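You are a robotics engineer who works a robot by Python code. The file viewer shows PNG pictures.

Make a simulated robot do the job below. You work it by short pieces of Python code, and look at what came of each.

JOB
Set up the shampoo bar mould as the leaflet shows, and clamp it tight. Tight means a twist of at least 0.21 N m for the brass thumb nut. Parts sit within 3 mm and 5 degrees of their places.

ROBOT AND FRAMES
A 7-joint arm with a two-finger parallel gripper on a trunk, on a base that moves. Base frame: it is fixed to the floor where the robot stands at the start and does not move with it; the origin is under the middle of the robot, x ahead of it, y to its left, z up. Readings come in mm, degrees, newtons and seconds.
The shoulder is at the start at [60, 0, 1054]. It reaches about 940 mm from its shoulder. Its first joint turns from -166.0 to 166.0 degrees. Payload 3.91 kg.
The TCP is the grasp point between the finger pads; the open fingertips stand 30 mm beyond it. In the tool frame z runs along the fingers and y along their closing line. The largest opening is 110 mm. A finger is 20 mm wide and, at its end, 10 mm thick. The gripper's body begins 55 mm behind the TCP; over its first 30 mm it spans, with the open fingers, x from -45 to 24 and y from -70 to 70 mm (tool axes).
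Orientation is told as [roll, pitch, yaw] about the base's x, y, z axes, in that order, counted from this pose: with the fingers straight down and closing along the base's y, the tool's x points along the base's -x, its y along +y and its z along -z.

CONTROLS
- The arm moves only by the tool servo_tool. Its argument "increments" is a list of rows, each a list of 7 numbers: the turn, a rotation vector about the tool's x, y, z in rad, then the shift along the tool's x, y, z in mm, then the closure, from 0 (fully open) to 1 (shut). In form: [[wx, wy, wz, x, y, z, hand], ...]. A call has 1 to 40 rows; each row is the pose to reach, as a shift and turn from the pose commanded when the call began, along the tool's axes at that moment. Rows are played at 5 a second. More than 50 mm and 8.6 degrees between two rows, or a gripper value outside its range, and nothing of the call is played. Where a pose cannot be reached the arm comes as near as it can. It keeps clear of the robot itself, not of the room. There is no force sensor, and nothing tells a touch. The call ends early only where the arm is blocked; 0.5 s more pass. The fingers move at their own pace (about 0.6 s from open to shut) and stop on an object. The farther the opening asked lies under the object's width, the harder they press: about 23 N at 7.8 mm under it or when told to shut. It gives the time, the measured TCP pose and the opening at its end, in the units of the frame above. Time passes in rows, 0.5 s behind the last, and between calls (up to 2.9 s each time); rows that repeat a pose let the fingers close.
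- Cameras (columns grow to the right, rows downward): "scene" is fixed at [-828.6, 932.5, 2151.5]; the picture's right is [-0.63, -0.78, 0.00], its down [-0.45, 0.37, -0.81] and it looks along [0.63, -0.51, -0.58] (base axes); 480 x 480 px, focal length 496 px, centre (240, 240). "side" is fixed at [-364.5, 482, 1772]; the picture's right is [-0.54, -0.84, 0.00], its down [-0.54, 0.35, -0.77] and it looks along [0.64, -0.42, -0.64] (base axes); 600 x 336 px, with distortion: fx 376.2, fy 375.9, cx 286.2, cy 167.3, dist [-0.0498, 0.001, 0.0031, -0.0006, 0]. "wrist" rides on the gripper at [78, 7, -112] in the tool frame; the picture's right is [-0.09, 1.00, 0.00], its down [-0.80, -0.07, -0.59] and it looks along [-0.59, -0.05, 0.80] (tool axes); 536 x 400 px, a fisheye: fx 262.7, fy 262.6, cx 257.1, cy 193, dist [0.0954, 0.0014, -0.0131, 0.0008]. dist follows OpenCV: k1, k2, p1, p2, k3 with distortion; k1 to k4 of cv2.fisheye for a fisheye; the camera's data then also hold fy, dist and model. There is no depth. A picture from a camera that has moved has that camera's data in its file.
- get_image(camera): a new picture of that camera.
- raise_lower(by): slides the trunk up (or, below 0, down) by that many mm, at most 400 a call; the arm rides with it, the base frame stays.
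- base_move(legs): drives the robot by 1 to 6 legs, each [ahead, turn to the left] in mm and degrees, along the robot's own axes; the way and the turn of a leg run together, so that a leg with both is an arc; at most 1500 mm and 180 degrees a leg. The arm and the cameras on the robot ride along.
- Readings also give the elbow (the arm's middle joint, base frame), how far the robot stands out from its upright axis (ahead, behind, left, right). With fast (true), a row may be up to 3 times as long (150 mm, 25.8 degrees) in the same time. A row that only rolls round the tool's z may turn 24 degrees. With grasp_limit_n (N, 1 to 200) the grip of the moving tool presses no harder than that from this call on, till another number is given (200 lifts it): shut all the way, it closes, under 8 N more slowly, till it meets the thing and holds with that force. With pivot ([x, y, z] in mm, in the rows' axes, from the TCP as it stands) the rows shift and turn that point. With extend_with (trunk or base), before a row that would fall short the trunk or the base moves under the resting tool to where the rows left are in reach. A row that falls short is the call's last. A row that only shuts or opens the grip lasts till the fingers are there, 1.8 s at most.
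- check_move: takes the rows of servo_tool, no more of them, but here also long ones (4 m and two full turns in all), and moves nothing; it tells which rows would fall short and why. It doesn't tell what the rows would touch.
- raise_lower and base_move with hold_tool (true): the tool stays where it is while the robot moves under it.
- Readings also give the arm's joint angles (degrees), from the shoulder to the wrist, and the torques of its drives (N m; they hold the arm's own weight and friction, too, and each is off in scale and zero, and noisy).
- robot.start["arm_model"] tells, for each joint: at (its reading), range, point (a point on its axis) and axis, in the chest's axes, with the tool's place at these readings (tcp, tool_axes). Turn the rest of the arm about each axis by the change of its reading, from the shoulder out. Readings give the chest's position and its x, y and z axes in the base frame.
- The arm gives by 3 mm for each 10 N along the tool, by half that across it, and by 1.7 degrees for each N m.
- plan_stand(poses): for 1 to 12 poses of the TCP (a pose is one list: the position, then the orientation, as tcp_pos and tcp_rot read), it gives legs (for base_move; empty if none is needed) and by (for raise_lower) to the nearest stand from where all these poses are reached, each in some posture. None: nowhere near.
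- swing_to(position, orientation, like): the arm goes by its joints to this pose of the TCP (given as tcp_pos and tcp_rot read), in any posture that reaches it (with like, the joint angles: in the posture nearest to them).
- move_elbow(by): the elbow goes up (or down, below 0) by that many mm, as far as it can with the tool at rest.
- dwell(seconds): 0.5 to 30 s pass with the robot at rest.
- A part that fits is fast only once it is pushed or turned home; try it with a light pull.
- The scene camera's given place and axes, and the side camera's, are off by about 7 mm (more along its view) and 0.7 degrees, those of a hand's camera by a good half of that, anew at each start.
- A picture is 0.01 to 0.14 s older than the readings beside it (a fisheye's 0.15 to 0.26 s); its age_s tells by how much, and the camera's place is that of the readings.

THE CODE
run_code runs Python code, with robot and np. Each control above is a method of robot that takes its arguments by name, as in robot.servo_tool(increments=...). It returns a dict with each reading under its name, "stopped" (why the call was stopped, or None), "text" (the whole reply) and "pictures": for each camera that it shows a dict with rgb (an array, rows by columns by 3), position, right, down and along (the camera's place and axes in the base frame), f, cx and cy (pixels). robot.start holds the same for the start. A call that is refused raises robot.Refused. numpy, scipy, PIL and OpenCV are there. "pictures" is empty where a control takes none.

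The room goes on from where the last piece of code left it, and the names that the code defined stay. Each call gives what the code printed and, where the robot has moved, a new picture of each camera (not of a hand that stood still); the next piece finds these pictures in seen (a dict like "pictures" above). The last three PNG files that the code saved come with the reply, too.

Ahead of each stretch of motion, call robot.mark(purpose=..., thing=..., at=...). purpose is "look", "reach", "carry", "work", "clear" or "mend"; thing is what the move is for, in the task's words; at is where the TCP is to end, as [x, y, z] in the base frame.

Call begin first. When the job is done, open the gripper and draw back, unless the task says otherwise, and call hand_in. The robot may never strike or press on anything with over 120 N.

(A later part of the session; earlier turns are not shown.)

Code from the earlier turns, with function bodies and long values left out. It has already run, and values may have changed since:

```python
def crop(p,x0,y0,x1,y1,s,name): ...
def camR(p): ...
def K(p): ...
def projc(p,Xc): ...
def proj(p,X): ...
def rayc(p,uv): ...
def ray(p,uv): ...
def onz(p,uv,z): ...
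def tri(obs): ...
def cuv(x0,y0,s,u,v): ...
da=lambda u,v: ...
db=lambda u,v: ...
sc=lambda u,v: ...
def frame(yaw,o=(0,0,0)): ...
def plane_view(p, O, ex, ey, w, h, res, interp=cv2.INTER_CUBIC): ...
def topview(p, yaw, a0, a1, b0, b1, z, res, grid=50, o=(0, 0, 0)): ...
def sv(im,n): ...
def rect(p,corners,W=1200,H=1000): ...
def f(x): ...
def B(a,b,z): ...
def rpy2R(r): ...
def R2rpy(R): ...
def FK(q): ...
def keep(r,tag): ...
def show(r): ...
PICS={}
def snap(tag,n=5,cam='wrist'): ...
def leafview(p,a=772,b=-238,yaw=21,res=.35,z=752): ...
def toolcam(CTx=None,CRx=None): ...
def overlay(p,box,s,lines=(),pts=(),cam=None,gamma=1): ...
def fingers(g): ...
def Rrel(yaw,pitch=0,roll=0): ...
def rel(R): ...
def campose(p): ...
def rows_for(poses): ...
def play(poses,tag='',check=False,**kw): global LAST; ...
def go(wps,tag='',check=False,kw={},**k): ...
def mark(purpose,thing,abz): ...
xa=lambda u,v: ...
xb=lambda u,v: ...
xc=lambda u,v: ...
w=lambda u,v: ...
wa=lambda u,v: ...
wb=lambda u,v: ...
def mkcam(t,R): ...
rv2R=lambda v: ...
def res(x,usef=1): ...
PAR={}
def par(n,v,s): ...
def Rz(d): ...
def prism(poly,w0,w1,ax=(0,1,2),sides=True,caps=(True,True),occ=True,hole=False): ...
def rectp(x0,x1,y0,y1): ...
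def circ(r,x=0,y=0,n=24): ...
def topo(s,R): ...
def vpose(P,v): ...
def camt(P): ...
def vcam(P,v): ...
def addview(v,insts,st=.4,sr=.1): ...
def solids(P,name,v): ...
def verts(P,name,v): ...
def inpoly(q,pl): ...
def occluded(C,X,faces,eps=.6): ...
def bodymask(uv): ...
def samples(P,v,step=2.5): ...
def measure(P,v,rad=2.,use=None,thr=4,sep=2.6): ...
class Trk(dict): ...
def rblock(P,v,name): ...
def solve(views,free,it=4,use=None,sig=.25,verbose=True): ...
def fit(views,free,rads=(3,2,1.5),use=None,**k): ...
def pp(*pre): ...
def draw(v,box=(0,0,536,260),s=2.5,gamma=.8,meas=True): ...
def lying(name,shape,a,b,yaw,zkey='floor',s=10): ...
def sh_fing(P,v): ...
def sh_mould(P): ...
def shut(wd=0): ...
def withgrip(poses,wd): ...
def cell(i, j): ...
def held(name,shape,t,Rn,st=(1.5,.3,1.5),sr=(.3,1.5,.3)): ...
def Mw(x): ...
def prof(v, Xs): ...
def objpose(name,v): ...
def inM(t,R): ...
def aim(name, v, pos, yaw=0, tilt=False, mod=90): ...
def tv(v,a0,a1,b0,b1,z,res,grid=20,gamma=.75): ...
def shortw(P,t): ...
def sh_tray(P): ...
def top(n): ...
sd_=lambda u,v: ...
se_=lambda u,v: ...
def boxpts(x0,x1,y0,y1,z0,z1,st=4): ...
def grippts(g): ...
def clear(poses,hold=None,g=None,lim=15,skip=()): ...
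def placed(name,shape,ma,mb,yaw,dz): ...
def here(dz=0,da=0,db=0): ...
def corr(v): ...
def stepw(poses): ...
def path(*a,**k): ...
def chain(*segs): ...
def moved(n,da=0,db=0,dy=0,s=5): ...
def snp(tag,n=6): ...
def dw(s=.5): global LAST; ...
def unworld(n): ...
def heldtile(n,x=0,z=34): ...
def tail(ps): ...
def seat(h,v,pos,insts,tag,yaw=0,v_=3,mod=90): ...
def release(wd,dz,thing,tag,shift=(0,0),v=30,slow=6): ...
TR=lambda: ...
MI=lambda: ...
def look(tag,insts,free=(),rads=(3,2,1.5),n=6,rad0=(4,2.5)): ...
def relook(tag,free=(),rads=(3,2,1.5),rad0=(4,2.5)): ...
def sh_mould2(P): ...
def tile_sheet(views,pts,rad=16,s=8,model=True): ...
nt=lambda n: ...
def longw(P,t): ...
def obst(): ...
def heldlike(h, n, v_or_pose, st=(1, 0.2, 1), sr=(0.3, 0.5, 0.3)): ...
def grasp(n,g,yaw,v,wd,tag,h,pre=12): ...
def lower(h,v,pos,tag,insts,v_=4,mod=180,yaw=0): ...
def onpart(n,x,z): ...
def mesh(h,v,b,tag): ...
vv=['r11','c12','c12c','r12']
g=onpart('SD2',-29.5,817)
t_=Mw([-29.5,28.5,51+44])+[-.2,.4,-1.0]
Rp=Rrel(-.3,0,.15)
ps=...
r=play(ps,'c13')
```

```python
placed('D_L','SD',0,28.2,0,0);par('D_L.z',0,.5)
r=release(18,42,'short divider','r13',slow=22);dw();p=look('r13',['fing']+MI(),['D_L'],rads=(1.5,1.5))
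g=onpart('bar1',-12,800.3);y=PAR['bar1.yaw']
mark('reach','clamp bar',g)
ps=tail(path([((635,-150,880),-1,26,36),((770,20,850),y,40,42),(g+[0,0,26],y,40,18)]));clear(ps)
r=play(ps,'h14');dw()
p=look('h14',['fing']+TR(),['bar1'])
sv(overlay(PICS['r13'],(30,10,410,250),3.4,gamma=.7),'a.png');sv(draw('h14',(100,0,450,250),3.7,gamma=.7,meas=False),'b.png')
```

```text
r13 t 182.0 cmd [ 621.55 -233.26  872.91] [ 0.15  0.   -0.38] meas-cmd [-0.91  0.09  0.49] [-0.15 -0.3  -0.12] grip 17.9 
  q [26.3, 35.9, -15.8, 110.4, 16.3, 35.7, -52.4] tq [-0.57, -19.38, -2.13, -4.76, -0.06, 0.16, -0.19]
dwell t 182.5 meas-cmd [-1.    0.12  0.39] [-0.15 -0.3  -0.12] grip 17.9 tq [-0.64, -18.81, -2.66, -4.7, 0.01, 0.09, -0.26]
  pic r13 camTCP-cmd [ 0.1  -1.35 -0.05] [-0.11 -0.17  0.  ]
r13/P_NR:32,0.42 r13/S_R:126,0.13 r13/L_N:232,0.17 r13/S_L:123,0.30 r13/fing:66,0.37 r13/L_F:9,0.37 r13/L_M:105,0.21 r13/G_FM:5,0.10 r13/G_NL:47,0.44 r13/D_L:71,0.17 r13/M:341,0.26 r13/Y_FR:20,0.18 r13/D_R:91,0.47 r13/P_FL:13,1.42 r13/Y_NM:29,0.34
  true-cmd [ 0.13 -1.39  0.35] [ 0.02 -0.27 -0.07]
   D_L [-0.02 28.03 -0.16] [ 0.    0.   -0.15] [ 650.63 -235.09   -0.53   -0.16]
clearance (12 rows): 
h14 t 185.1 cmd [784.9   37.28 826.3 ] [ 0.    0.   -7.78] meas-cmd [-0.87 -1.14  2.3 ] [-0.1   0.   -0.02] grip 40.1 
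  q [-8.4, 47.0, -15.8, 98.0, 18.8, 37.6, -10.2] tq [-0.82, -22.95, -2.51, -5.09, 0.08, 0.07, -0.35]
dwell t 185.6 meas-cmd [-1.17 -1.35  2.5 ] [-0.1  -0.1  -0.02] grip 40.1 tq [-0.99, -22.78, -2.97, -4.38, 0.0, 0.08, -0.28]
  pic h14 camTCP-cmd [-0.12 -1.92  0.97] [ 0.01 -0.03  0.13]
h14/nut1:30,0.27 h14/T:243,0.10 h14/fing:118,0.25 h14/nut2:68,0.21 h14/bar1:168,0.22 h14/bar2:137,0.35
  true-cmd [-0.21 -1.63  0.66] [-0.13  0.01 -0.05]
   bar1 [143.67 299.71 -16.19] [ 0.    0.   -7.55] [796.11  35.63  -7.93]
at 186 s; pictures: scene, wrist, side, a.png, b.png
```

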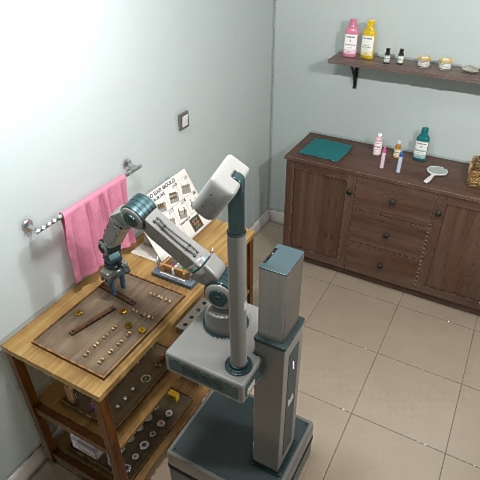

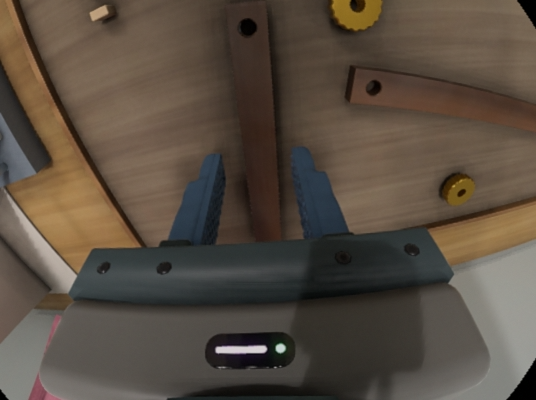

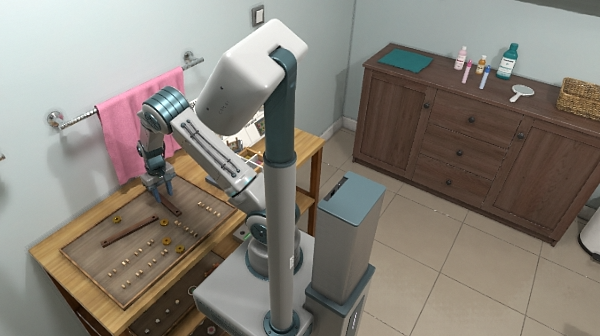

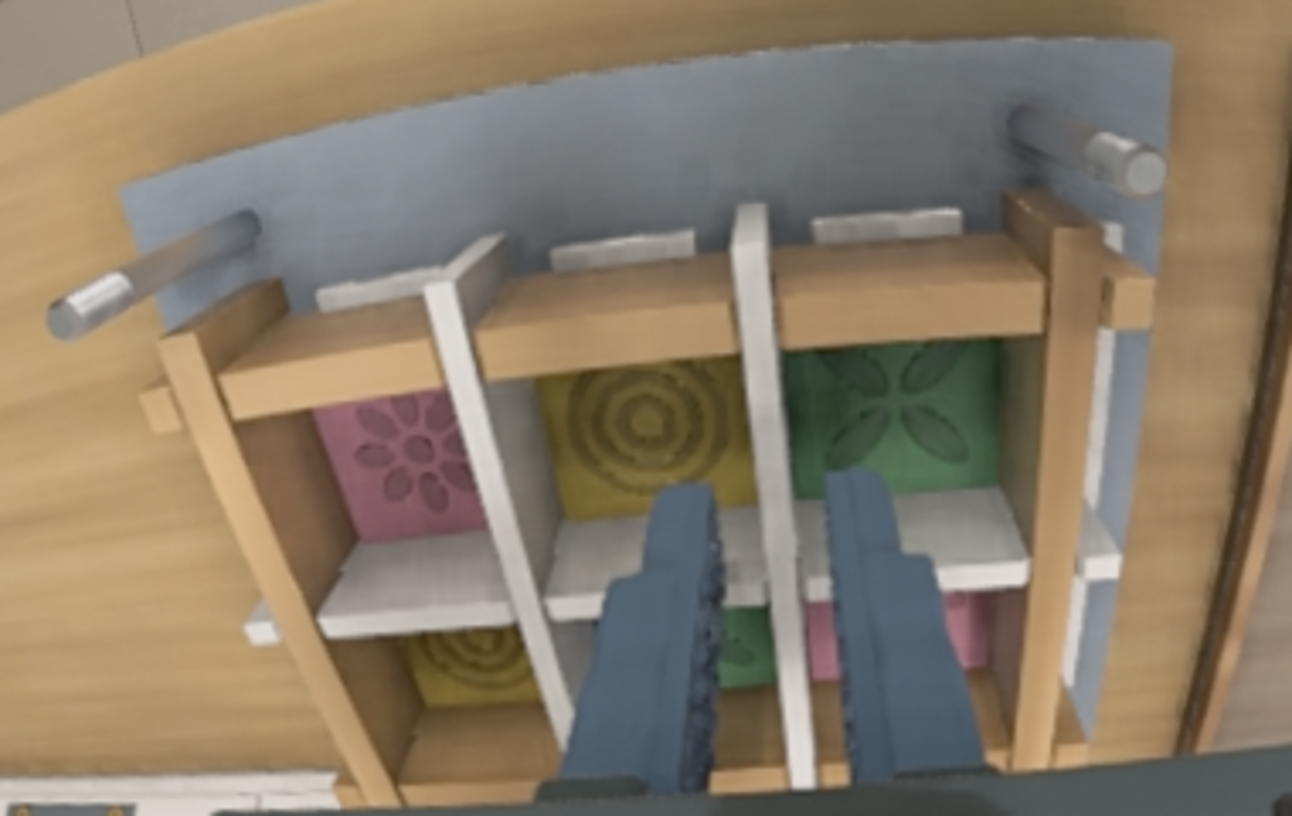

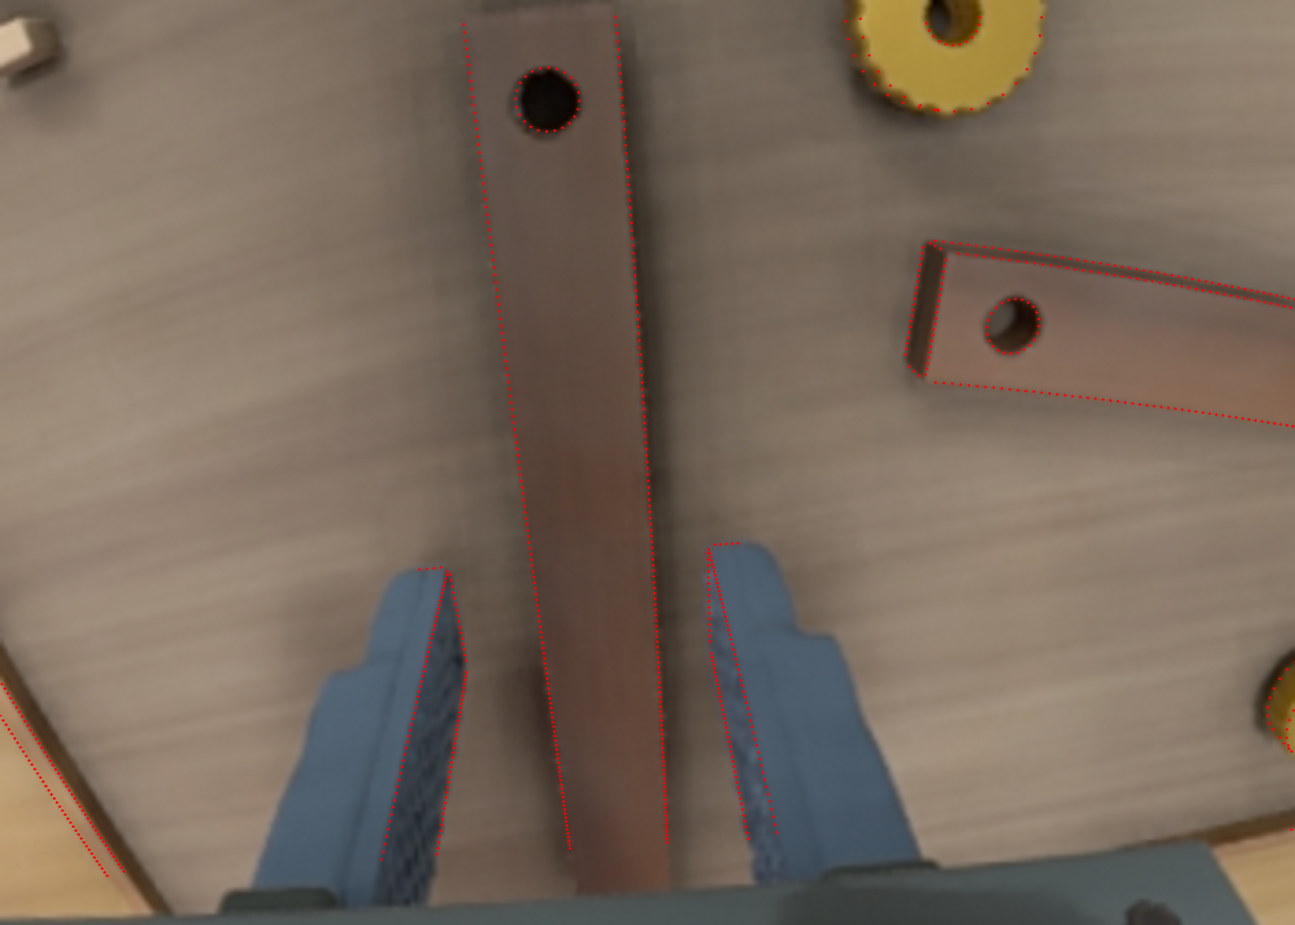

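```python
r=grasp('bar1',onpart('bar1',-12,800.3),PAR['bar1.yaw'],'h14',40,'g14','hB1');par('hB1.r1',0,.25);par('hB1.r0',0,.2)
assert 19<r['grip_width']<23
t_=Mw([-12,-87.5,34.4+73])+[-.2,.8,-.8];Rp=Rrel(-.4,0,.15)
mark('carry','clamp bar',t_-[0,0,33])
ps=tail(path([(here(14,-1),None,None,14),(here(60,-12,-8),None,None,32),((660,-90,906),Rp,None,42),(t_+[0,20,16],Rp,None,40),(t_+[0,0,9],Rp,None,20),(t_,Rp,None,8)]));clear(ps,'hB1',21.4)
r=play(ps,'c14');dw()
p=look('c14',['fing','hB1']+MI(),['hB1'])
sv(draw('c14',(150,0,536,250),3.4,gamma=.7,meas=False),'a.png');sv(np.hstack([draw('c14',(215,0,285,60),9,gamma=.7,meas=False),overlay(p,(215,0,285,60),9,gamma=.7)]),'b.png')
```

```text
clearance (5 rows): hand-floor 3.7@4; hand-bar1 7.4@3
g14 t 187.2 cmd [784.44  38.92 799.64] [ 0.    0.   -7.88] meas-cmd [-0.91 -1.08  0.56] [-0.1   0.    0.08] grip 21.2 
  q [-8.7, 49.8, -15.9, 97.8, 21.1, 35.1, -11.8] tq [-1.16, -23.02, -3.23, -4.37, 0.01, 0.17, -0.23]
hB1 [-12.     0.    34.37] -7.951386703658792e-16
clearance (17 rows): part-rim 1.9@1; part-rod 3.0@17; part-floor 6.7@1; hand-floor 11.1@1
c14 t 191.0 cmd [ 637.69 -349.74  888.72] [ 0.15  0.   -0.4 ] meas-cmd [-1.57  0.3   0.78] [-0.05  0.1  -0.2 ] grip 21.2 
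  q [34.8, 44.7, -17.9, 89.5, 16.6, 48.5, -58.6] tq [-0.03, -22.41, -2.66, -6.42, 0.05, 0.09, -0.27]
dwell t 191.5 meas-cmd [-1.53  0.4   0.88] [-0.05  0.1  -0.2 ] grip 21.2 tq [-0.83, -23.44, -2.92, -5.81, 0.02, 0.15, -0.26]
  pic c14 camTCP-cmd [ 0.53 -1.18 -0.39] [-0.16  0.15 -0.13]
c14/P_NR:19,0.19 c14/L_N:187,0.18 c14/S_L:123,0.09 c14/fing:59,0.28 c14/L_F:92,0.36 c14/L_M:125,0.17 c14/G_FM:24,0.18 c14/G_NL:27,0.23 c14/hB1:116,0.18 c14/D_L:127,0.18 c14/M:266,0.28 c14/Y_FR:13,0.80 c14/D_R:126,0.43 c14/P_FL:21,0.11 c14/Y_NM:35,0.61
  true-cmd [-0.16 -2.01 -0.84] [ 0.12 -0.05 -0.07]
   hB1 [ -0.12 -88.58  72.43] [ 0.27  0.08 -0.17] [-12.21   0.01  -0.01   0.13  33.34   0.08]
at 192 s; pictures: scene, wrist, side, a.png, b.png
```

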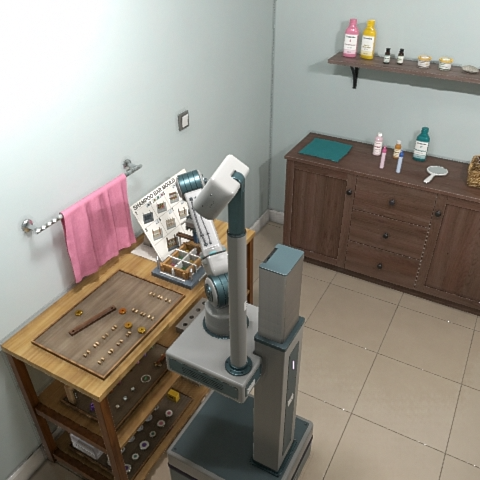

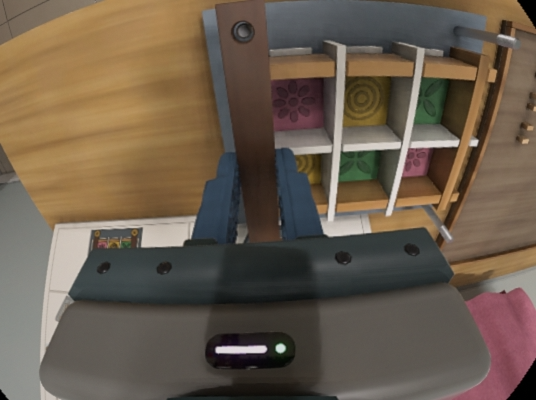

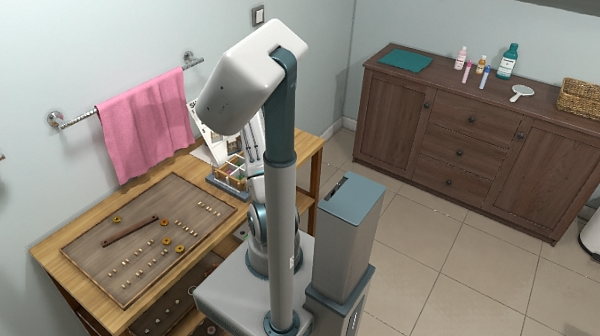

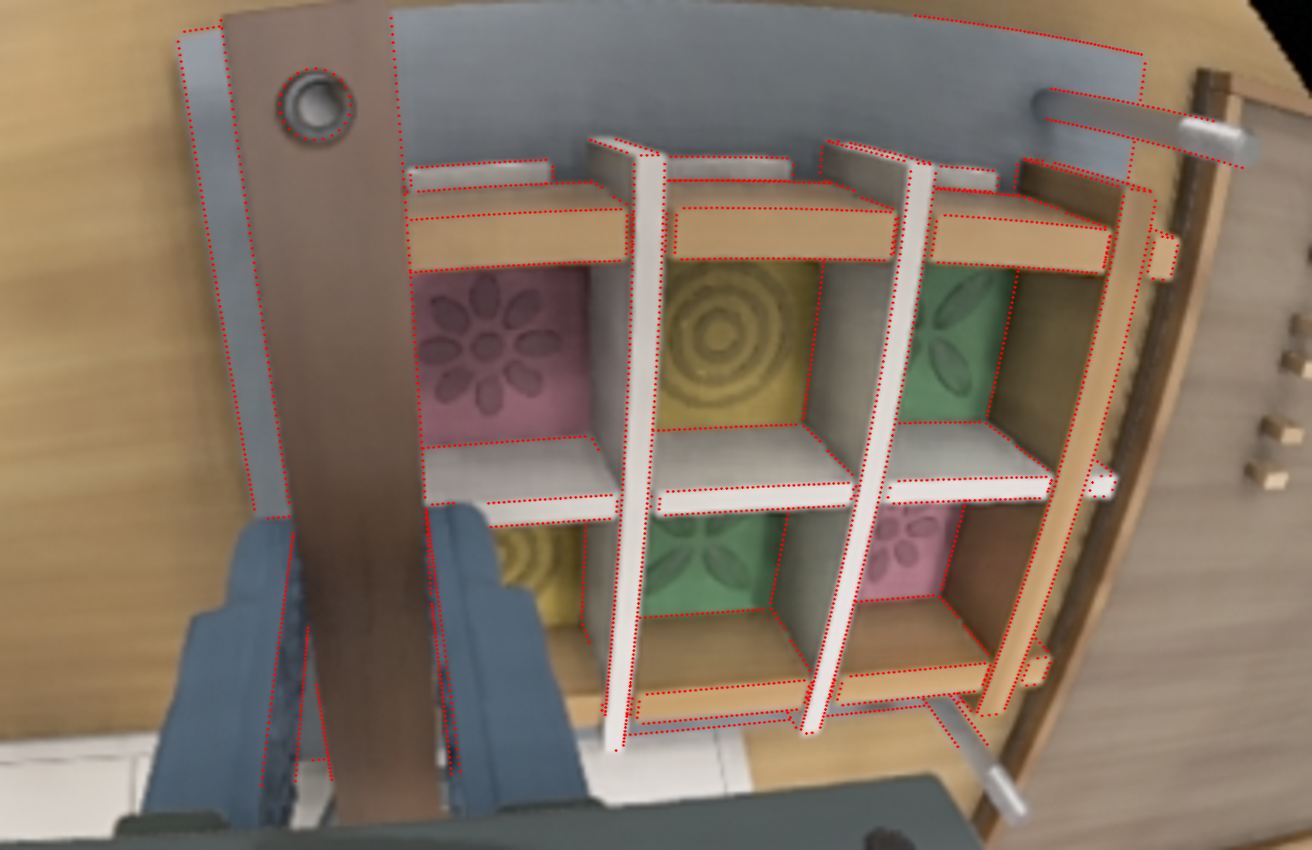

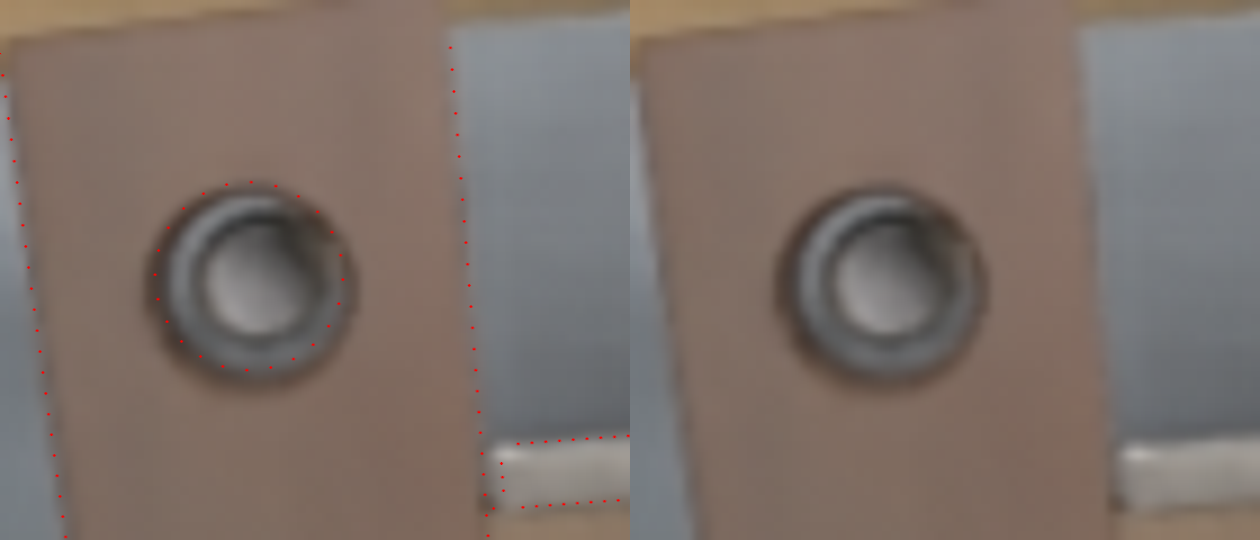

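```python
vv=['r13','c14']
for n in MI()[1:]:
    if n[0] in 'LSD': par(n+'.z',0,.15)
fit(vv,lambda k:k.startswith(tuple(v+'.' for v in vv)+('S_','L_','D_','G_','P_','Y_','hB1.')),rads=(1.5,1.5,1.5))
for n in MI()[1:]: print(n,*inM(*objpose(n,None)))
print(corr('r13'),corr('c14'),inM(*objpose('hB1','c14')))
def rodring(i,j,z=None,r_=None): return [Mw([i*PAR['m.ra']+x,j*PAR['m.rb']+y,z or PAR['m.rh']]) for x,y in np.vstack([circ(r_ or PAR['m.rt']),circ(r_ or PAR['m.rt'])[:1]])]
def holering(h,v,sx,z,r_):
    t,R=objpose(h,v);return [t+R@[sx*88+x,y,z] for x,y in np.vstack([circ(r_),circ(r_)[:1]])]
sv(np.hstack([overlay(PICS['c14'],(225,12,262,50),17,[rodring(-1,-1),holering('hB1','c14',-1,0,4.5),holering('hB1','c14',-1,12,5.2)],cam=vcam(PAR,'c14'),gamma=.7),overlay(PICS['c14'],(225,12,262,50),17,gamma=.7)]),'b.png')
```

```text
r13/P_NR:32,0.12 r13/S_R:125,0.15 r13/L_N:224,0.13 r13/S_L:143,0.19 r13/fing:66,0.37 r13/L_F:10,0.18 r13/L_M:102,0.18 r13/G_FM:5,0.19 r13/G_NL:30,0.30 r13/D_L:97,0.21 r13/M:322,0.23 r13/Y_FR:22,0.10 r13/D_R:88,0.10 r13/P_FL:3,0.09 r13/Y_NM:30,0.12 c14/P_NR:39,0.17 c14/L_N:184,0.16 c14/S_L:123,0.12 c14/fing:59,0.28 c14/L_F:94,0.15 c14/L_M:127,0.13 c14/G_FM:24,0.15 c14/G_NL:28,0.14 c14/hB1:117,0.18 c14/D_L:125,0.09 c14/M:268,0.20 c14/Y_FR:11,0.23 c14/D_R:130,0.12 c14/P_FL:20,0.11 c14/Y_NM:36,0.37
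P_FL [28.3  56.5  -2.37] [0.   0.   0.57]
G_NL [-28.33  56.56  -2.4 ] [ 0.    0.   -0.27]
P_NR [-28.17 -57.16  -2.47] [0.  0.  0.3]
Y_FR [ 28.61 -57.5   -2.49] [ 0.   0.  -0.3]
G_FM [28.27 -0.22 -2.28] [ 0.    0.   -0.18]
Y_NM [-28.12  -0.38  -2.78] [0.   0.   0.21]
L_F [58.82 -0.07  0.1 ] [ 0.    0.   -0.14]
L_N [-59.03   0.15  -0.01] [ 0.    0.   -0.16]
L_M [-0.07  0.16  0.16] [ 0.    0.   -0.13]
S_R [ -0.42 -87.98  -0.13] [ 0.    0.   -0.12]
S_L [ 0.53 87.62 -0.1 ] [0.   0.   0.05]
D_R [ -0.2  -28.57   0.01] [ 0.  0. -0.]
D_L [ 0.02 28.51 -0.04] [ 0.    0.   -0.06]
(array([ 0.07, -0.85,  0.3 ]), np.float64(-0.10662038654714934)) (array([-0.23, -0.91, -0.1 ]), np.float64(-0.1560482899014346)) (array([ -0.25, -87.71,  73.16]), array([-0.11,  0.18, -0.26]))
at 192 s; pictures: b.png
```

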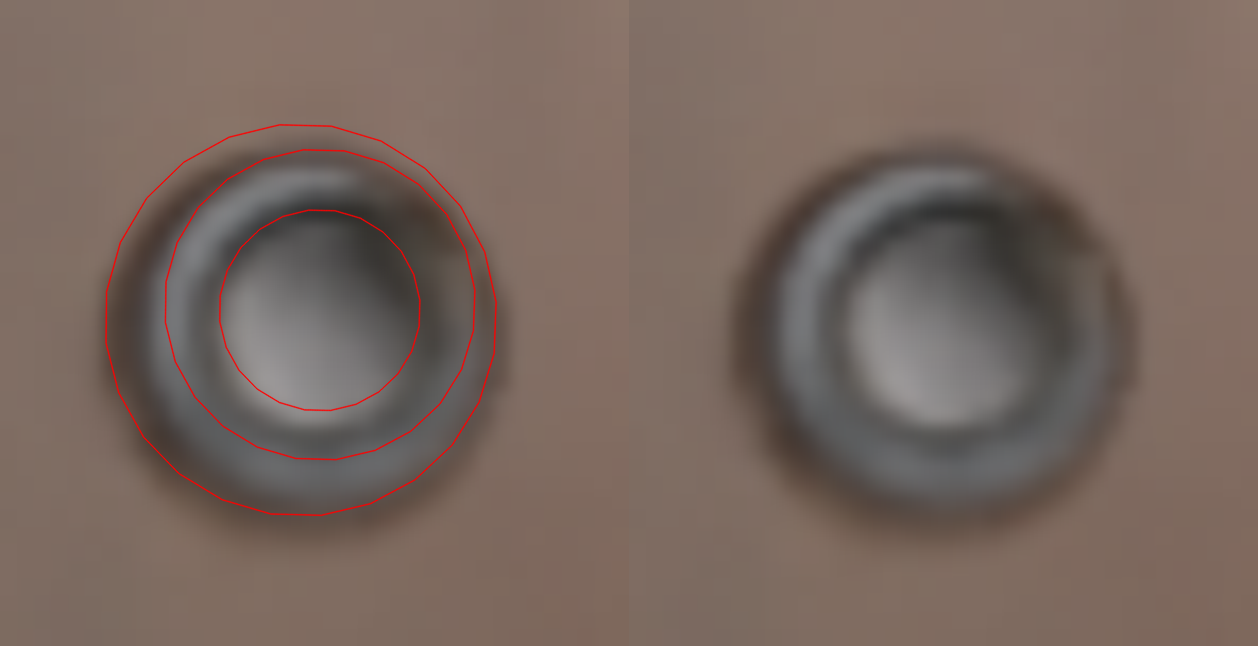

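```python
par('b.hr',5.1,.3)
p1,R_=aim('hB1','c14',(-.1,-87.5,71.5),mod=180);p2,_=aim('hB1','c14',(-.1,-87.5,64),mod=180)
r=play(tail(path([(p1,R_,None,2),(p2,R_,None,4)])),'c14b')
p=look('c14b',['fing','hB1']+MI(),['hB1'])
q=inM(*objpose('hB1','c14b'))[0]
if q[2]<66:
    q=lower('hB1','c14b',(-.1,-87.5,39.6),'c14c',['fing','hB1']+MI(),v_=7)
sv(overlay(PICS[list(PICS)[-1]],(150,0,536,250),3.4,gamma=.7),'a.png')
```

```text
c14b t 192.8 cmd [ 637.83 -349.58  879.56] [ 0.15  0.   -0.14] meas-cmd [-1.56 -1.32  0.44] [-0.25  0.1   0.04] grip 21.2 
  q [35.0, 45.5, -17.5, 89.6, 16.7, 47.6, -59.2] tq [-0.72, -22.56, -2.85, -5.87, -0.03, 0.05, -0.22]
  pic c14b camTCP-cmd [-0.53 -1.79  0.84] [-0.21  0.18  0.03]
c14b/P_NR:39,0.25 c14b/L_N:190,0.15 c14b/S_L:122,0.14 c14b/fing:70,0.25 c14b/L_F:66,0.17 c14b/L_M:130,0.16 c14b/G_FM:26,0.19 c14b/G_NL:29,0.19 c14b/hB1:120,0.26 c14b/D_L:126,0.10 c14b/M:259,0.23 c14b/Y_FR:11,0.20 c14b/D_R:135,0.13 c14b/P_FL:20,0.11 c14b/Y_NM:36,0.46
  true-cmd [-0.24 -1.27  1.04] [-0.28  0.07  0.06]
   hB1 [  0.54 -87.72  64.9 ] [-0.15  0.24  0.31] [-12.88   0.02   0.1    0.17  33.56  -0.01]
c14c t 194.3 cmd [ 637.2  -349.29  854.26] [ 0.15  0.   -0.45] meas-cmd [0.02 0.7  1.54] [-0.35 -0.1  -0.15] grip 21.2 
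  q [35.5, 47.6, -16.6, 90.1, 17.5, 44.7, -59.3] tq [-0.2, -21.39, -2.89, -5.41, 0.06, 0.09, -0.28]
  pic c14c camTCP-cmd [0.23 0.65 1.67] [-0.21 -0.07 -0.04]
c14c/P_NR:35,0.20 c14c/L_N:209,0.14 c14c/S_L:136,0.09 c14c/fing:69,0.25 c14c/L_F:36,0.15 c14c/L_M:133,0.22 c14c/G_FM:22,0.19 c14c/G_NL:29,0.19 c14c/hB1:105,0.21 c14c/D_L:137,0.07 c14c/M:257,0.24 c14c/Y_FR:10,0.14 c14c/D_R:144,0.14 c14c/P_FL:20,0.09 c14c/Y_NM:39,0.41
  true-cmd [ 0.39 -0.68  1.61] [-0.34 -0.13 -0.12]
   hB1 [  0.94 -87.03  40.66] [-0.21  0.06 -0.23] [-13.18   0.02   0.06   0.19  33.11   0.04]
at 194 s; pictures: scene, wrist, side, a.png
```

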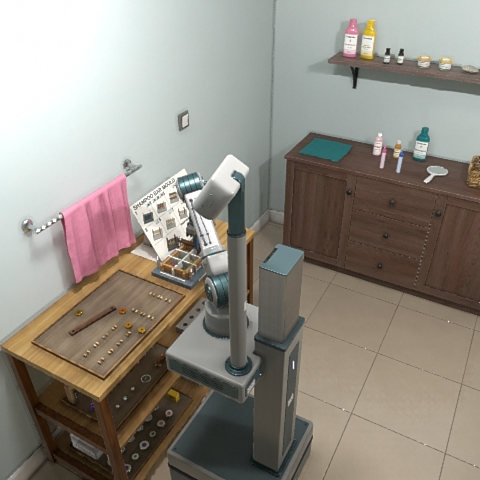

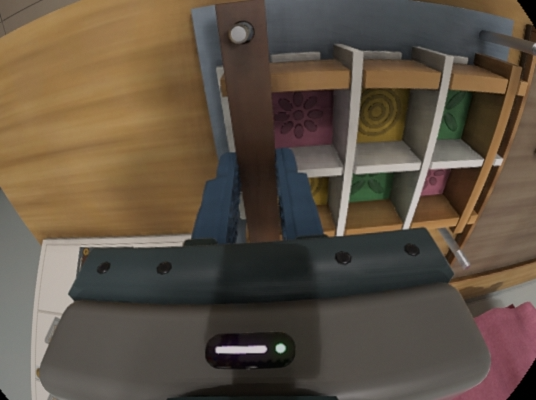

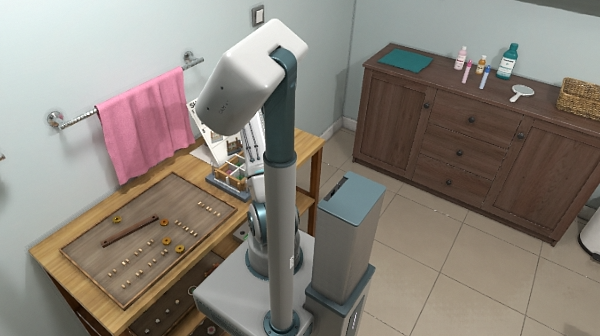

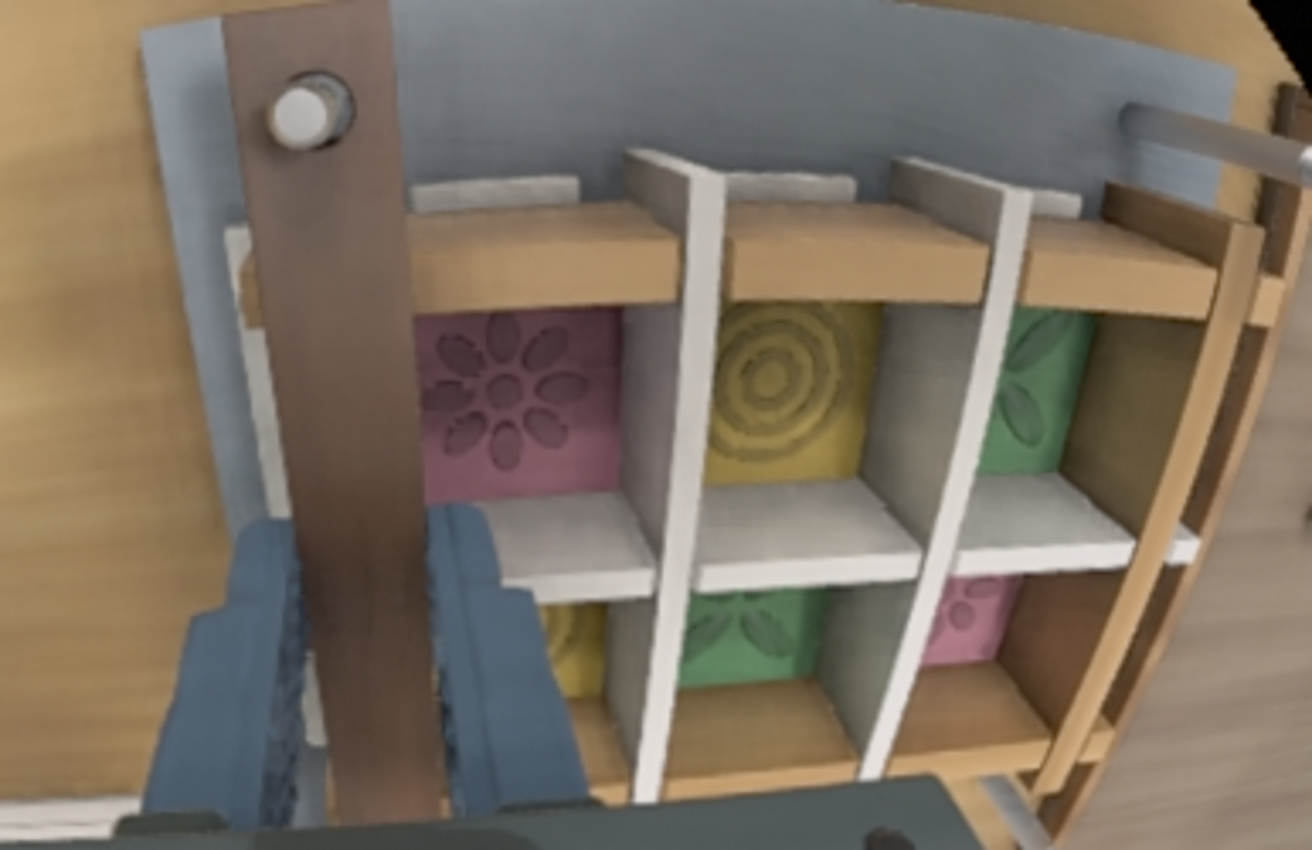

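```python
placed('B_R','bar',.3,-87.3,0,40);par('B_R.z',40,.8)
r=release(36,46,'clamp bar','r14',slow=12);dw();p=look('r14',['fing']+MI(),['B_R'],rads=(1.5,1.5))
g=onpart('bar2',-12,800.6);y=PAR['bar2.yaw']
mark('reach','clamp bar',g)
ps=tail(path([((655,-130,894),25,40,42),((765,165,852),y,40,42),(g+[0,0,26],y,40,18)]));clear(ps)
r=play(ps,'h15');dw()
p=look('h15',['fing']+TR(),['bar2'])
sv(overlay(PICS['r14'],(150,0,536,250),3.4,gamma=.7),'a.png');sv(draw('h15',(60,0,480,250),3.1,gamma=.7,meas=False),'b.png')
```

```text
r14 t 196.1 cmd [ 637.2  -349.29  900.26] [ 0.15  0.   -0.45] meas-cmd [-0.91  0.    1.34] [-0.35 -0.1  -0.15] grip 35.8 
  q [34.9, 43.3, -17.6, 89.7, 15.9, 49.4, -58.2] tq [-0.94, -23.0, -3.11, -6.01, 0.02, 0.16, -0.22]
dwell t 196.6 meas-cmd [-0.82 -0.04  1.44] [-0.35 -0.1  -0.15] grip 35.8 tq [-0.84, -22.66, -2.76, -5.96, 0.03, 0.06, -0.25]
  pic r14 camTCP-cmd [-0.21 -0.39  0.41] [-0.24 -0.02 -0.15]
r14/P_NR:38,0.19 r14/L_N:184,0.15 r14/S_L:116,0.13 r14/fing:117,0.33 r14/L_F:96,0.15 r14/L_M:133,0.16 r14/G_FM:22,0.17 r14/G_NL:27,0.26 r14/D_L:116,0.09 r14/M:370,0.22 r14/B_R:159,0.30 r14/Y_FR:12,0.23 r14/D_R:91,0.11 r14/P_FL:22,0.11 r14/Y_NM:36,0.41
  true-cmd [-0.12 -0.42  0.59] [-0.32 -0.17 -0.11]
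   B_R [  0.83 -87.14  39.95] [ 0.    0.   -0.13] [ 650.72 -350.27   -0.5    39.95]
clearance (17 rows): 
h15 t 200.6 cmd [776.53 189.16 826.6 ] [ 0.    0.   75.44] meas-cmd [-0.81 -0.08  0.8 ] [-0.3  -0.1  -0.24] grip 40.1 
  q [-12.8, 46.2, 0.6, 97.2, -0.8, 36.4, -61.8] tq [-0.11, -23.5, -0.98, -5.41, -0.02, 0.21, -0.31]
dwell t 201.1 meas-cmd [-0.66 -0.24  1.  ] [-0.3  -0.1  -0.24] grip 40.1 tq [-0.51, -22.7, -0.62, -4.86, 0.04, 0.1, -0.25]
  pic h15 camTCP-cmd [ 0.19 -1.47  0.71] [-0.16  0.04 -0.04]
h15/nut1:7,0.41 h15/T:294,0.12 h15/fing:104,0.29 h15/nut2:53,0.20 h15/nut4:16,0.29 h15/bar2:194,0.22 h15/nut3:67,0.26
  true-cmd [ 0.14 -0.9  -0.28] [-0.25  0.06  0.02]
   bar2 [126.25 465.12 -16.19] [ 0.    0.   75.87] [779.79 201.15  75.49]
at 201 s; pictures: scene, wrist, side, a.png, b.png
```

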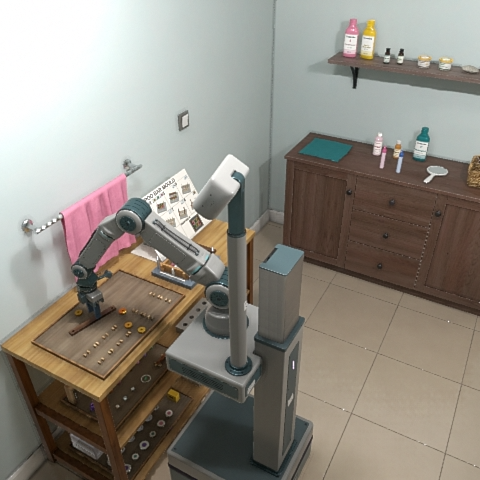

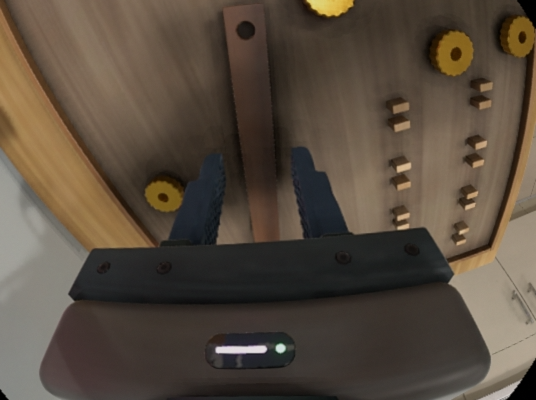

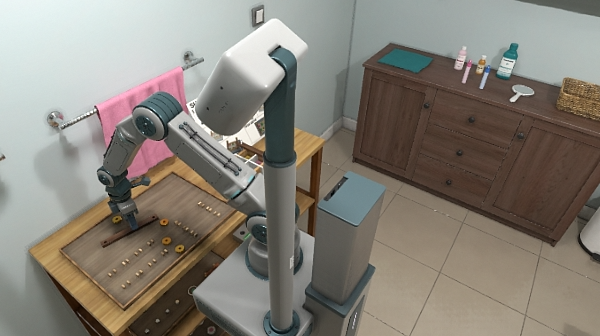

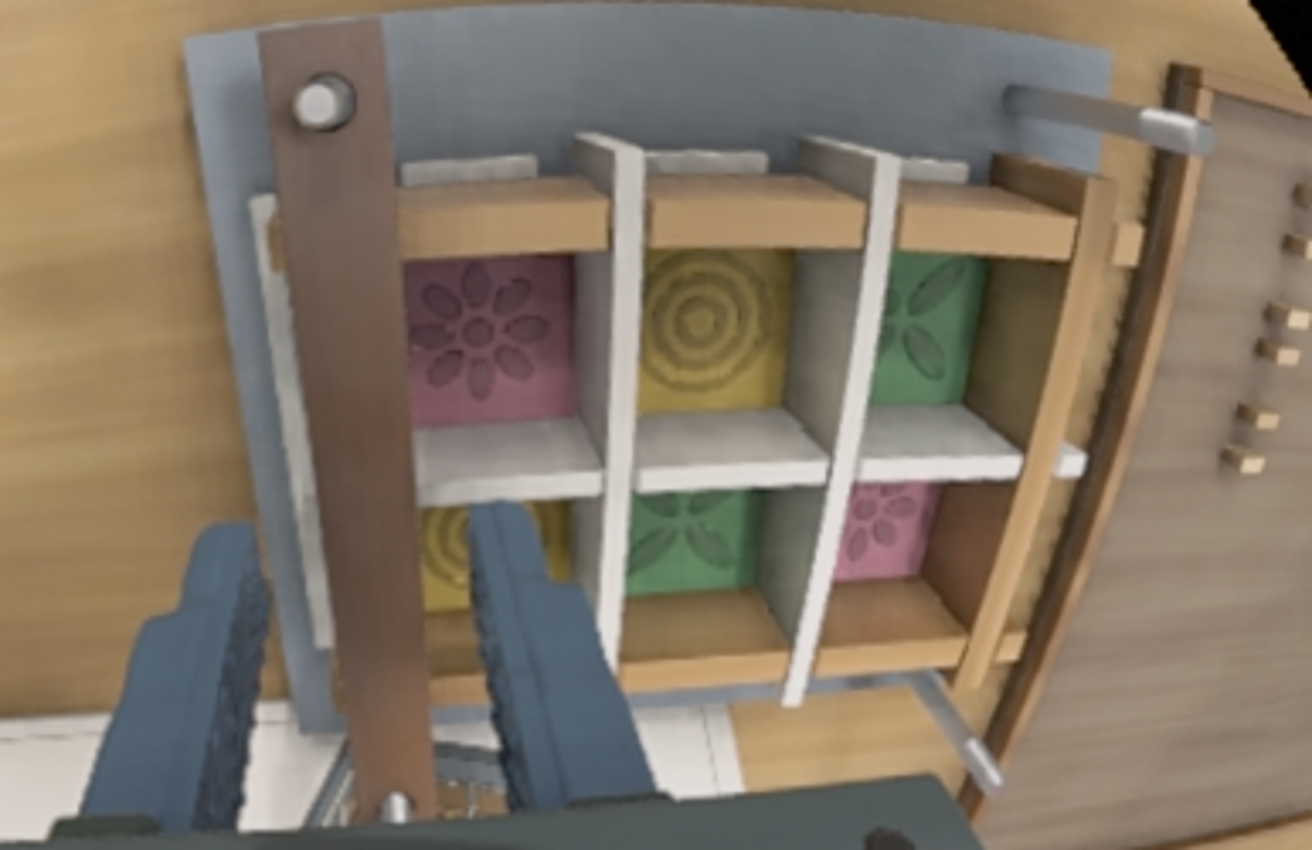

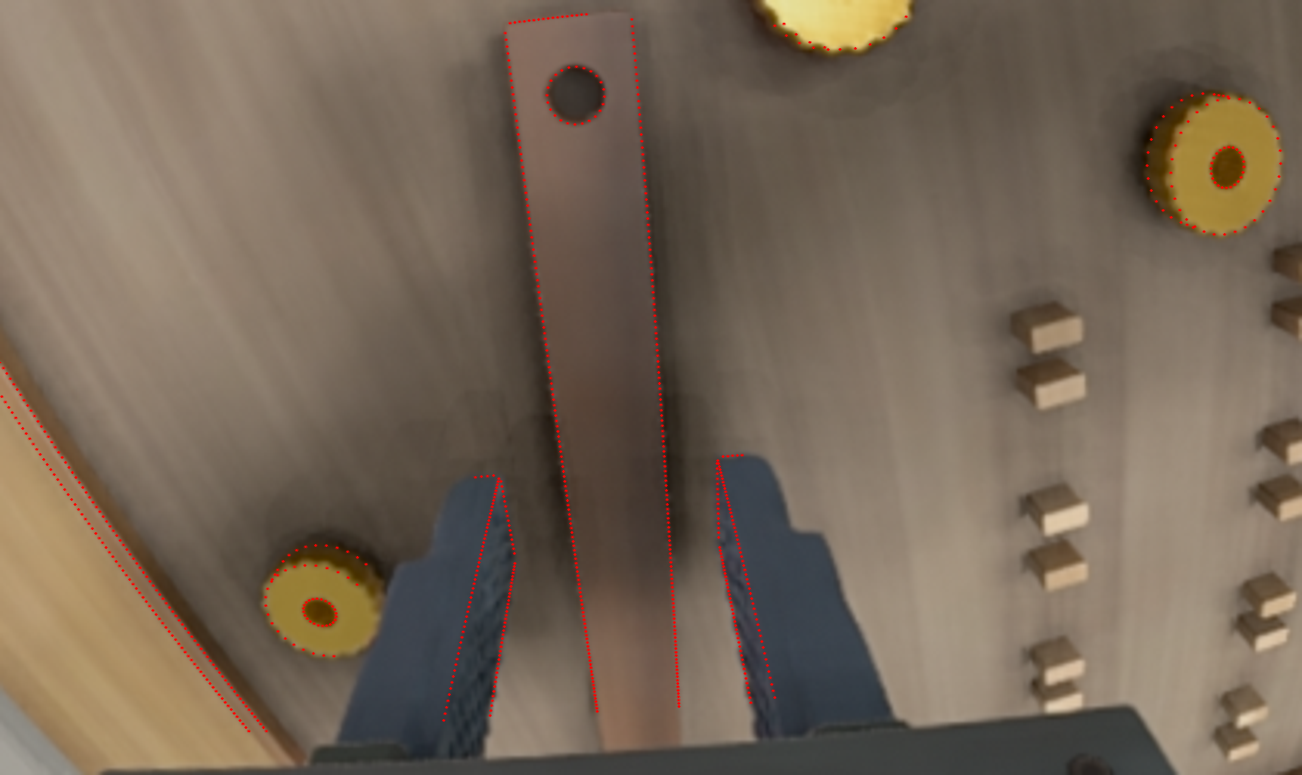

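```python
r=grasp('bar2',onpart('bar2',-12,800.6),PAR['bar2.yaw'],'h15',40,'g15','hB2');par('hB2.r1',0,.25);par('hB2.r0',0,.2)
assert 19<r['grip_width']<23
t_=Mw([-12,87.5,34.4+73])+[-.2,.6,-.6];Rp=Rrel(-.3,0,.15)
mark('carry','clamp bar',t_-[0,0,33])
ps=tail(path([(here(14),None,None,14),(here(60,-10,-12),72,None,32),((655,-110,906),8,None,42),(t_+[0,8,15],Rp,None,36),(t_+[0,0,9],Rp,None,20),(t_,Rp,None,8)]));clear(ps,'hB2',21.4)
r=play(ps,'c15');dw()
p=look('c15',['fing','hB2']+MI(),['hB2'])
sv(draw('c15',(0,0,386,250),3.4,gamma=.7,meas=False),'a.png')
sv(np.hstack([overlay(p,(225,12,262,50),17,[rodring(-1,1),holering('hB2','c15',-1,0,5),holering('hB2','c15',-1,12,5.3)],cam=vcam(PAR,'c15'),gamma=.7),overlay(p,(225,12,262,50),17,gamma=.7)]),'b.png')
```

```text
clearance (5 rows): hand-floor 4.9@4; hand-bar2 8.7@3
g15 t 202.7 cmd [776.65 190.44 800.88] [ 0.    0.   75.47] meas-cmd [ 0.   -0.12  0.62] [-0.3  -0.1  -0.27] grip 20.9 
  q [-12.9, 49.2, 0.7, 96.6, -1.0, 34.0, -61.5] tq [-0.96, -22.95, -0.49, -4.83, 0.02, 0.09, -0.23]
hB2 [-12.     0.    34.67] 4.718407870073834e-15
clearance (17 rows): part-rod 2.9@17; part-floor 6.9@1; hand-floor 11.6@1
c15 t 206.4 cmd [ 638.85 -174.95  888.92] [ 0.15  0.   -0.3 ] meas-cmd [-0.04  0.33 -0.82] [-0.15  0.2   0.1 ] grip 20.9 
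  q [16.7, 32.4, -18.5, 114.0, 16.4, 36.2, -45.9] tq [-0.71, -18.37, -2.59, -5.29, 0.0, 0.2, -0.22]
dwell t 206.9 meas-cmd [-0.01  0.42 -0.52] [-0.15  0.2   0.1 ] grip 20.9 tq [-0.67, -18.66, -2.44, -4.78, 0.04, 0.05, -0.3]
  pic c15 camTCP-cmd [ 1.17 -0.72 -0.14] [-0.23  0.19  0.17]
c15/P_NR:25,0.08 c15/hB2:115,0.16 c15/L_N:164,0.14 c15/S_R:15,0.40 c15/fing:67,0.30 c15/L_F:70,0.14 c15/L_M:106,0.16 c15/G_FM:24,0.38 c15/G_NL:35,0.18 c15/D_L:90,0.13 c15/M:312,0.20 c15/B_R:226,0.14 c15/Y_FR:19,0.06 c15/D_R:124,0.18 c15/P_FL:6,0.35 c15/Y_NM:34,0.23
  true-cmd [ 0.41 -0.74  0.32] [-0.33  0.22  0.05]
   hB2 [-0.25 87.32 73.1 ] [-0.19  0.27  0.23] [-11.67   0.01   0.04   0.05  33.98  -0.1 ]
at 207 s; pictures: scene, wrist, side, a.png, b.png
```

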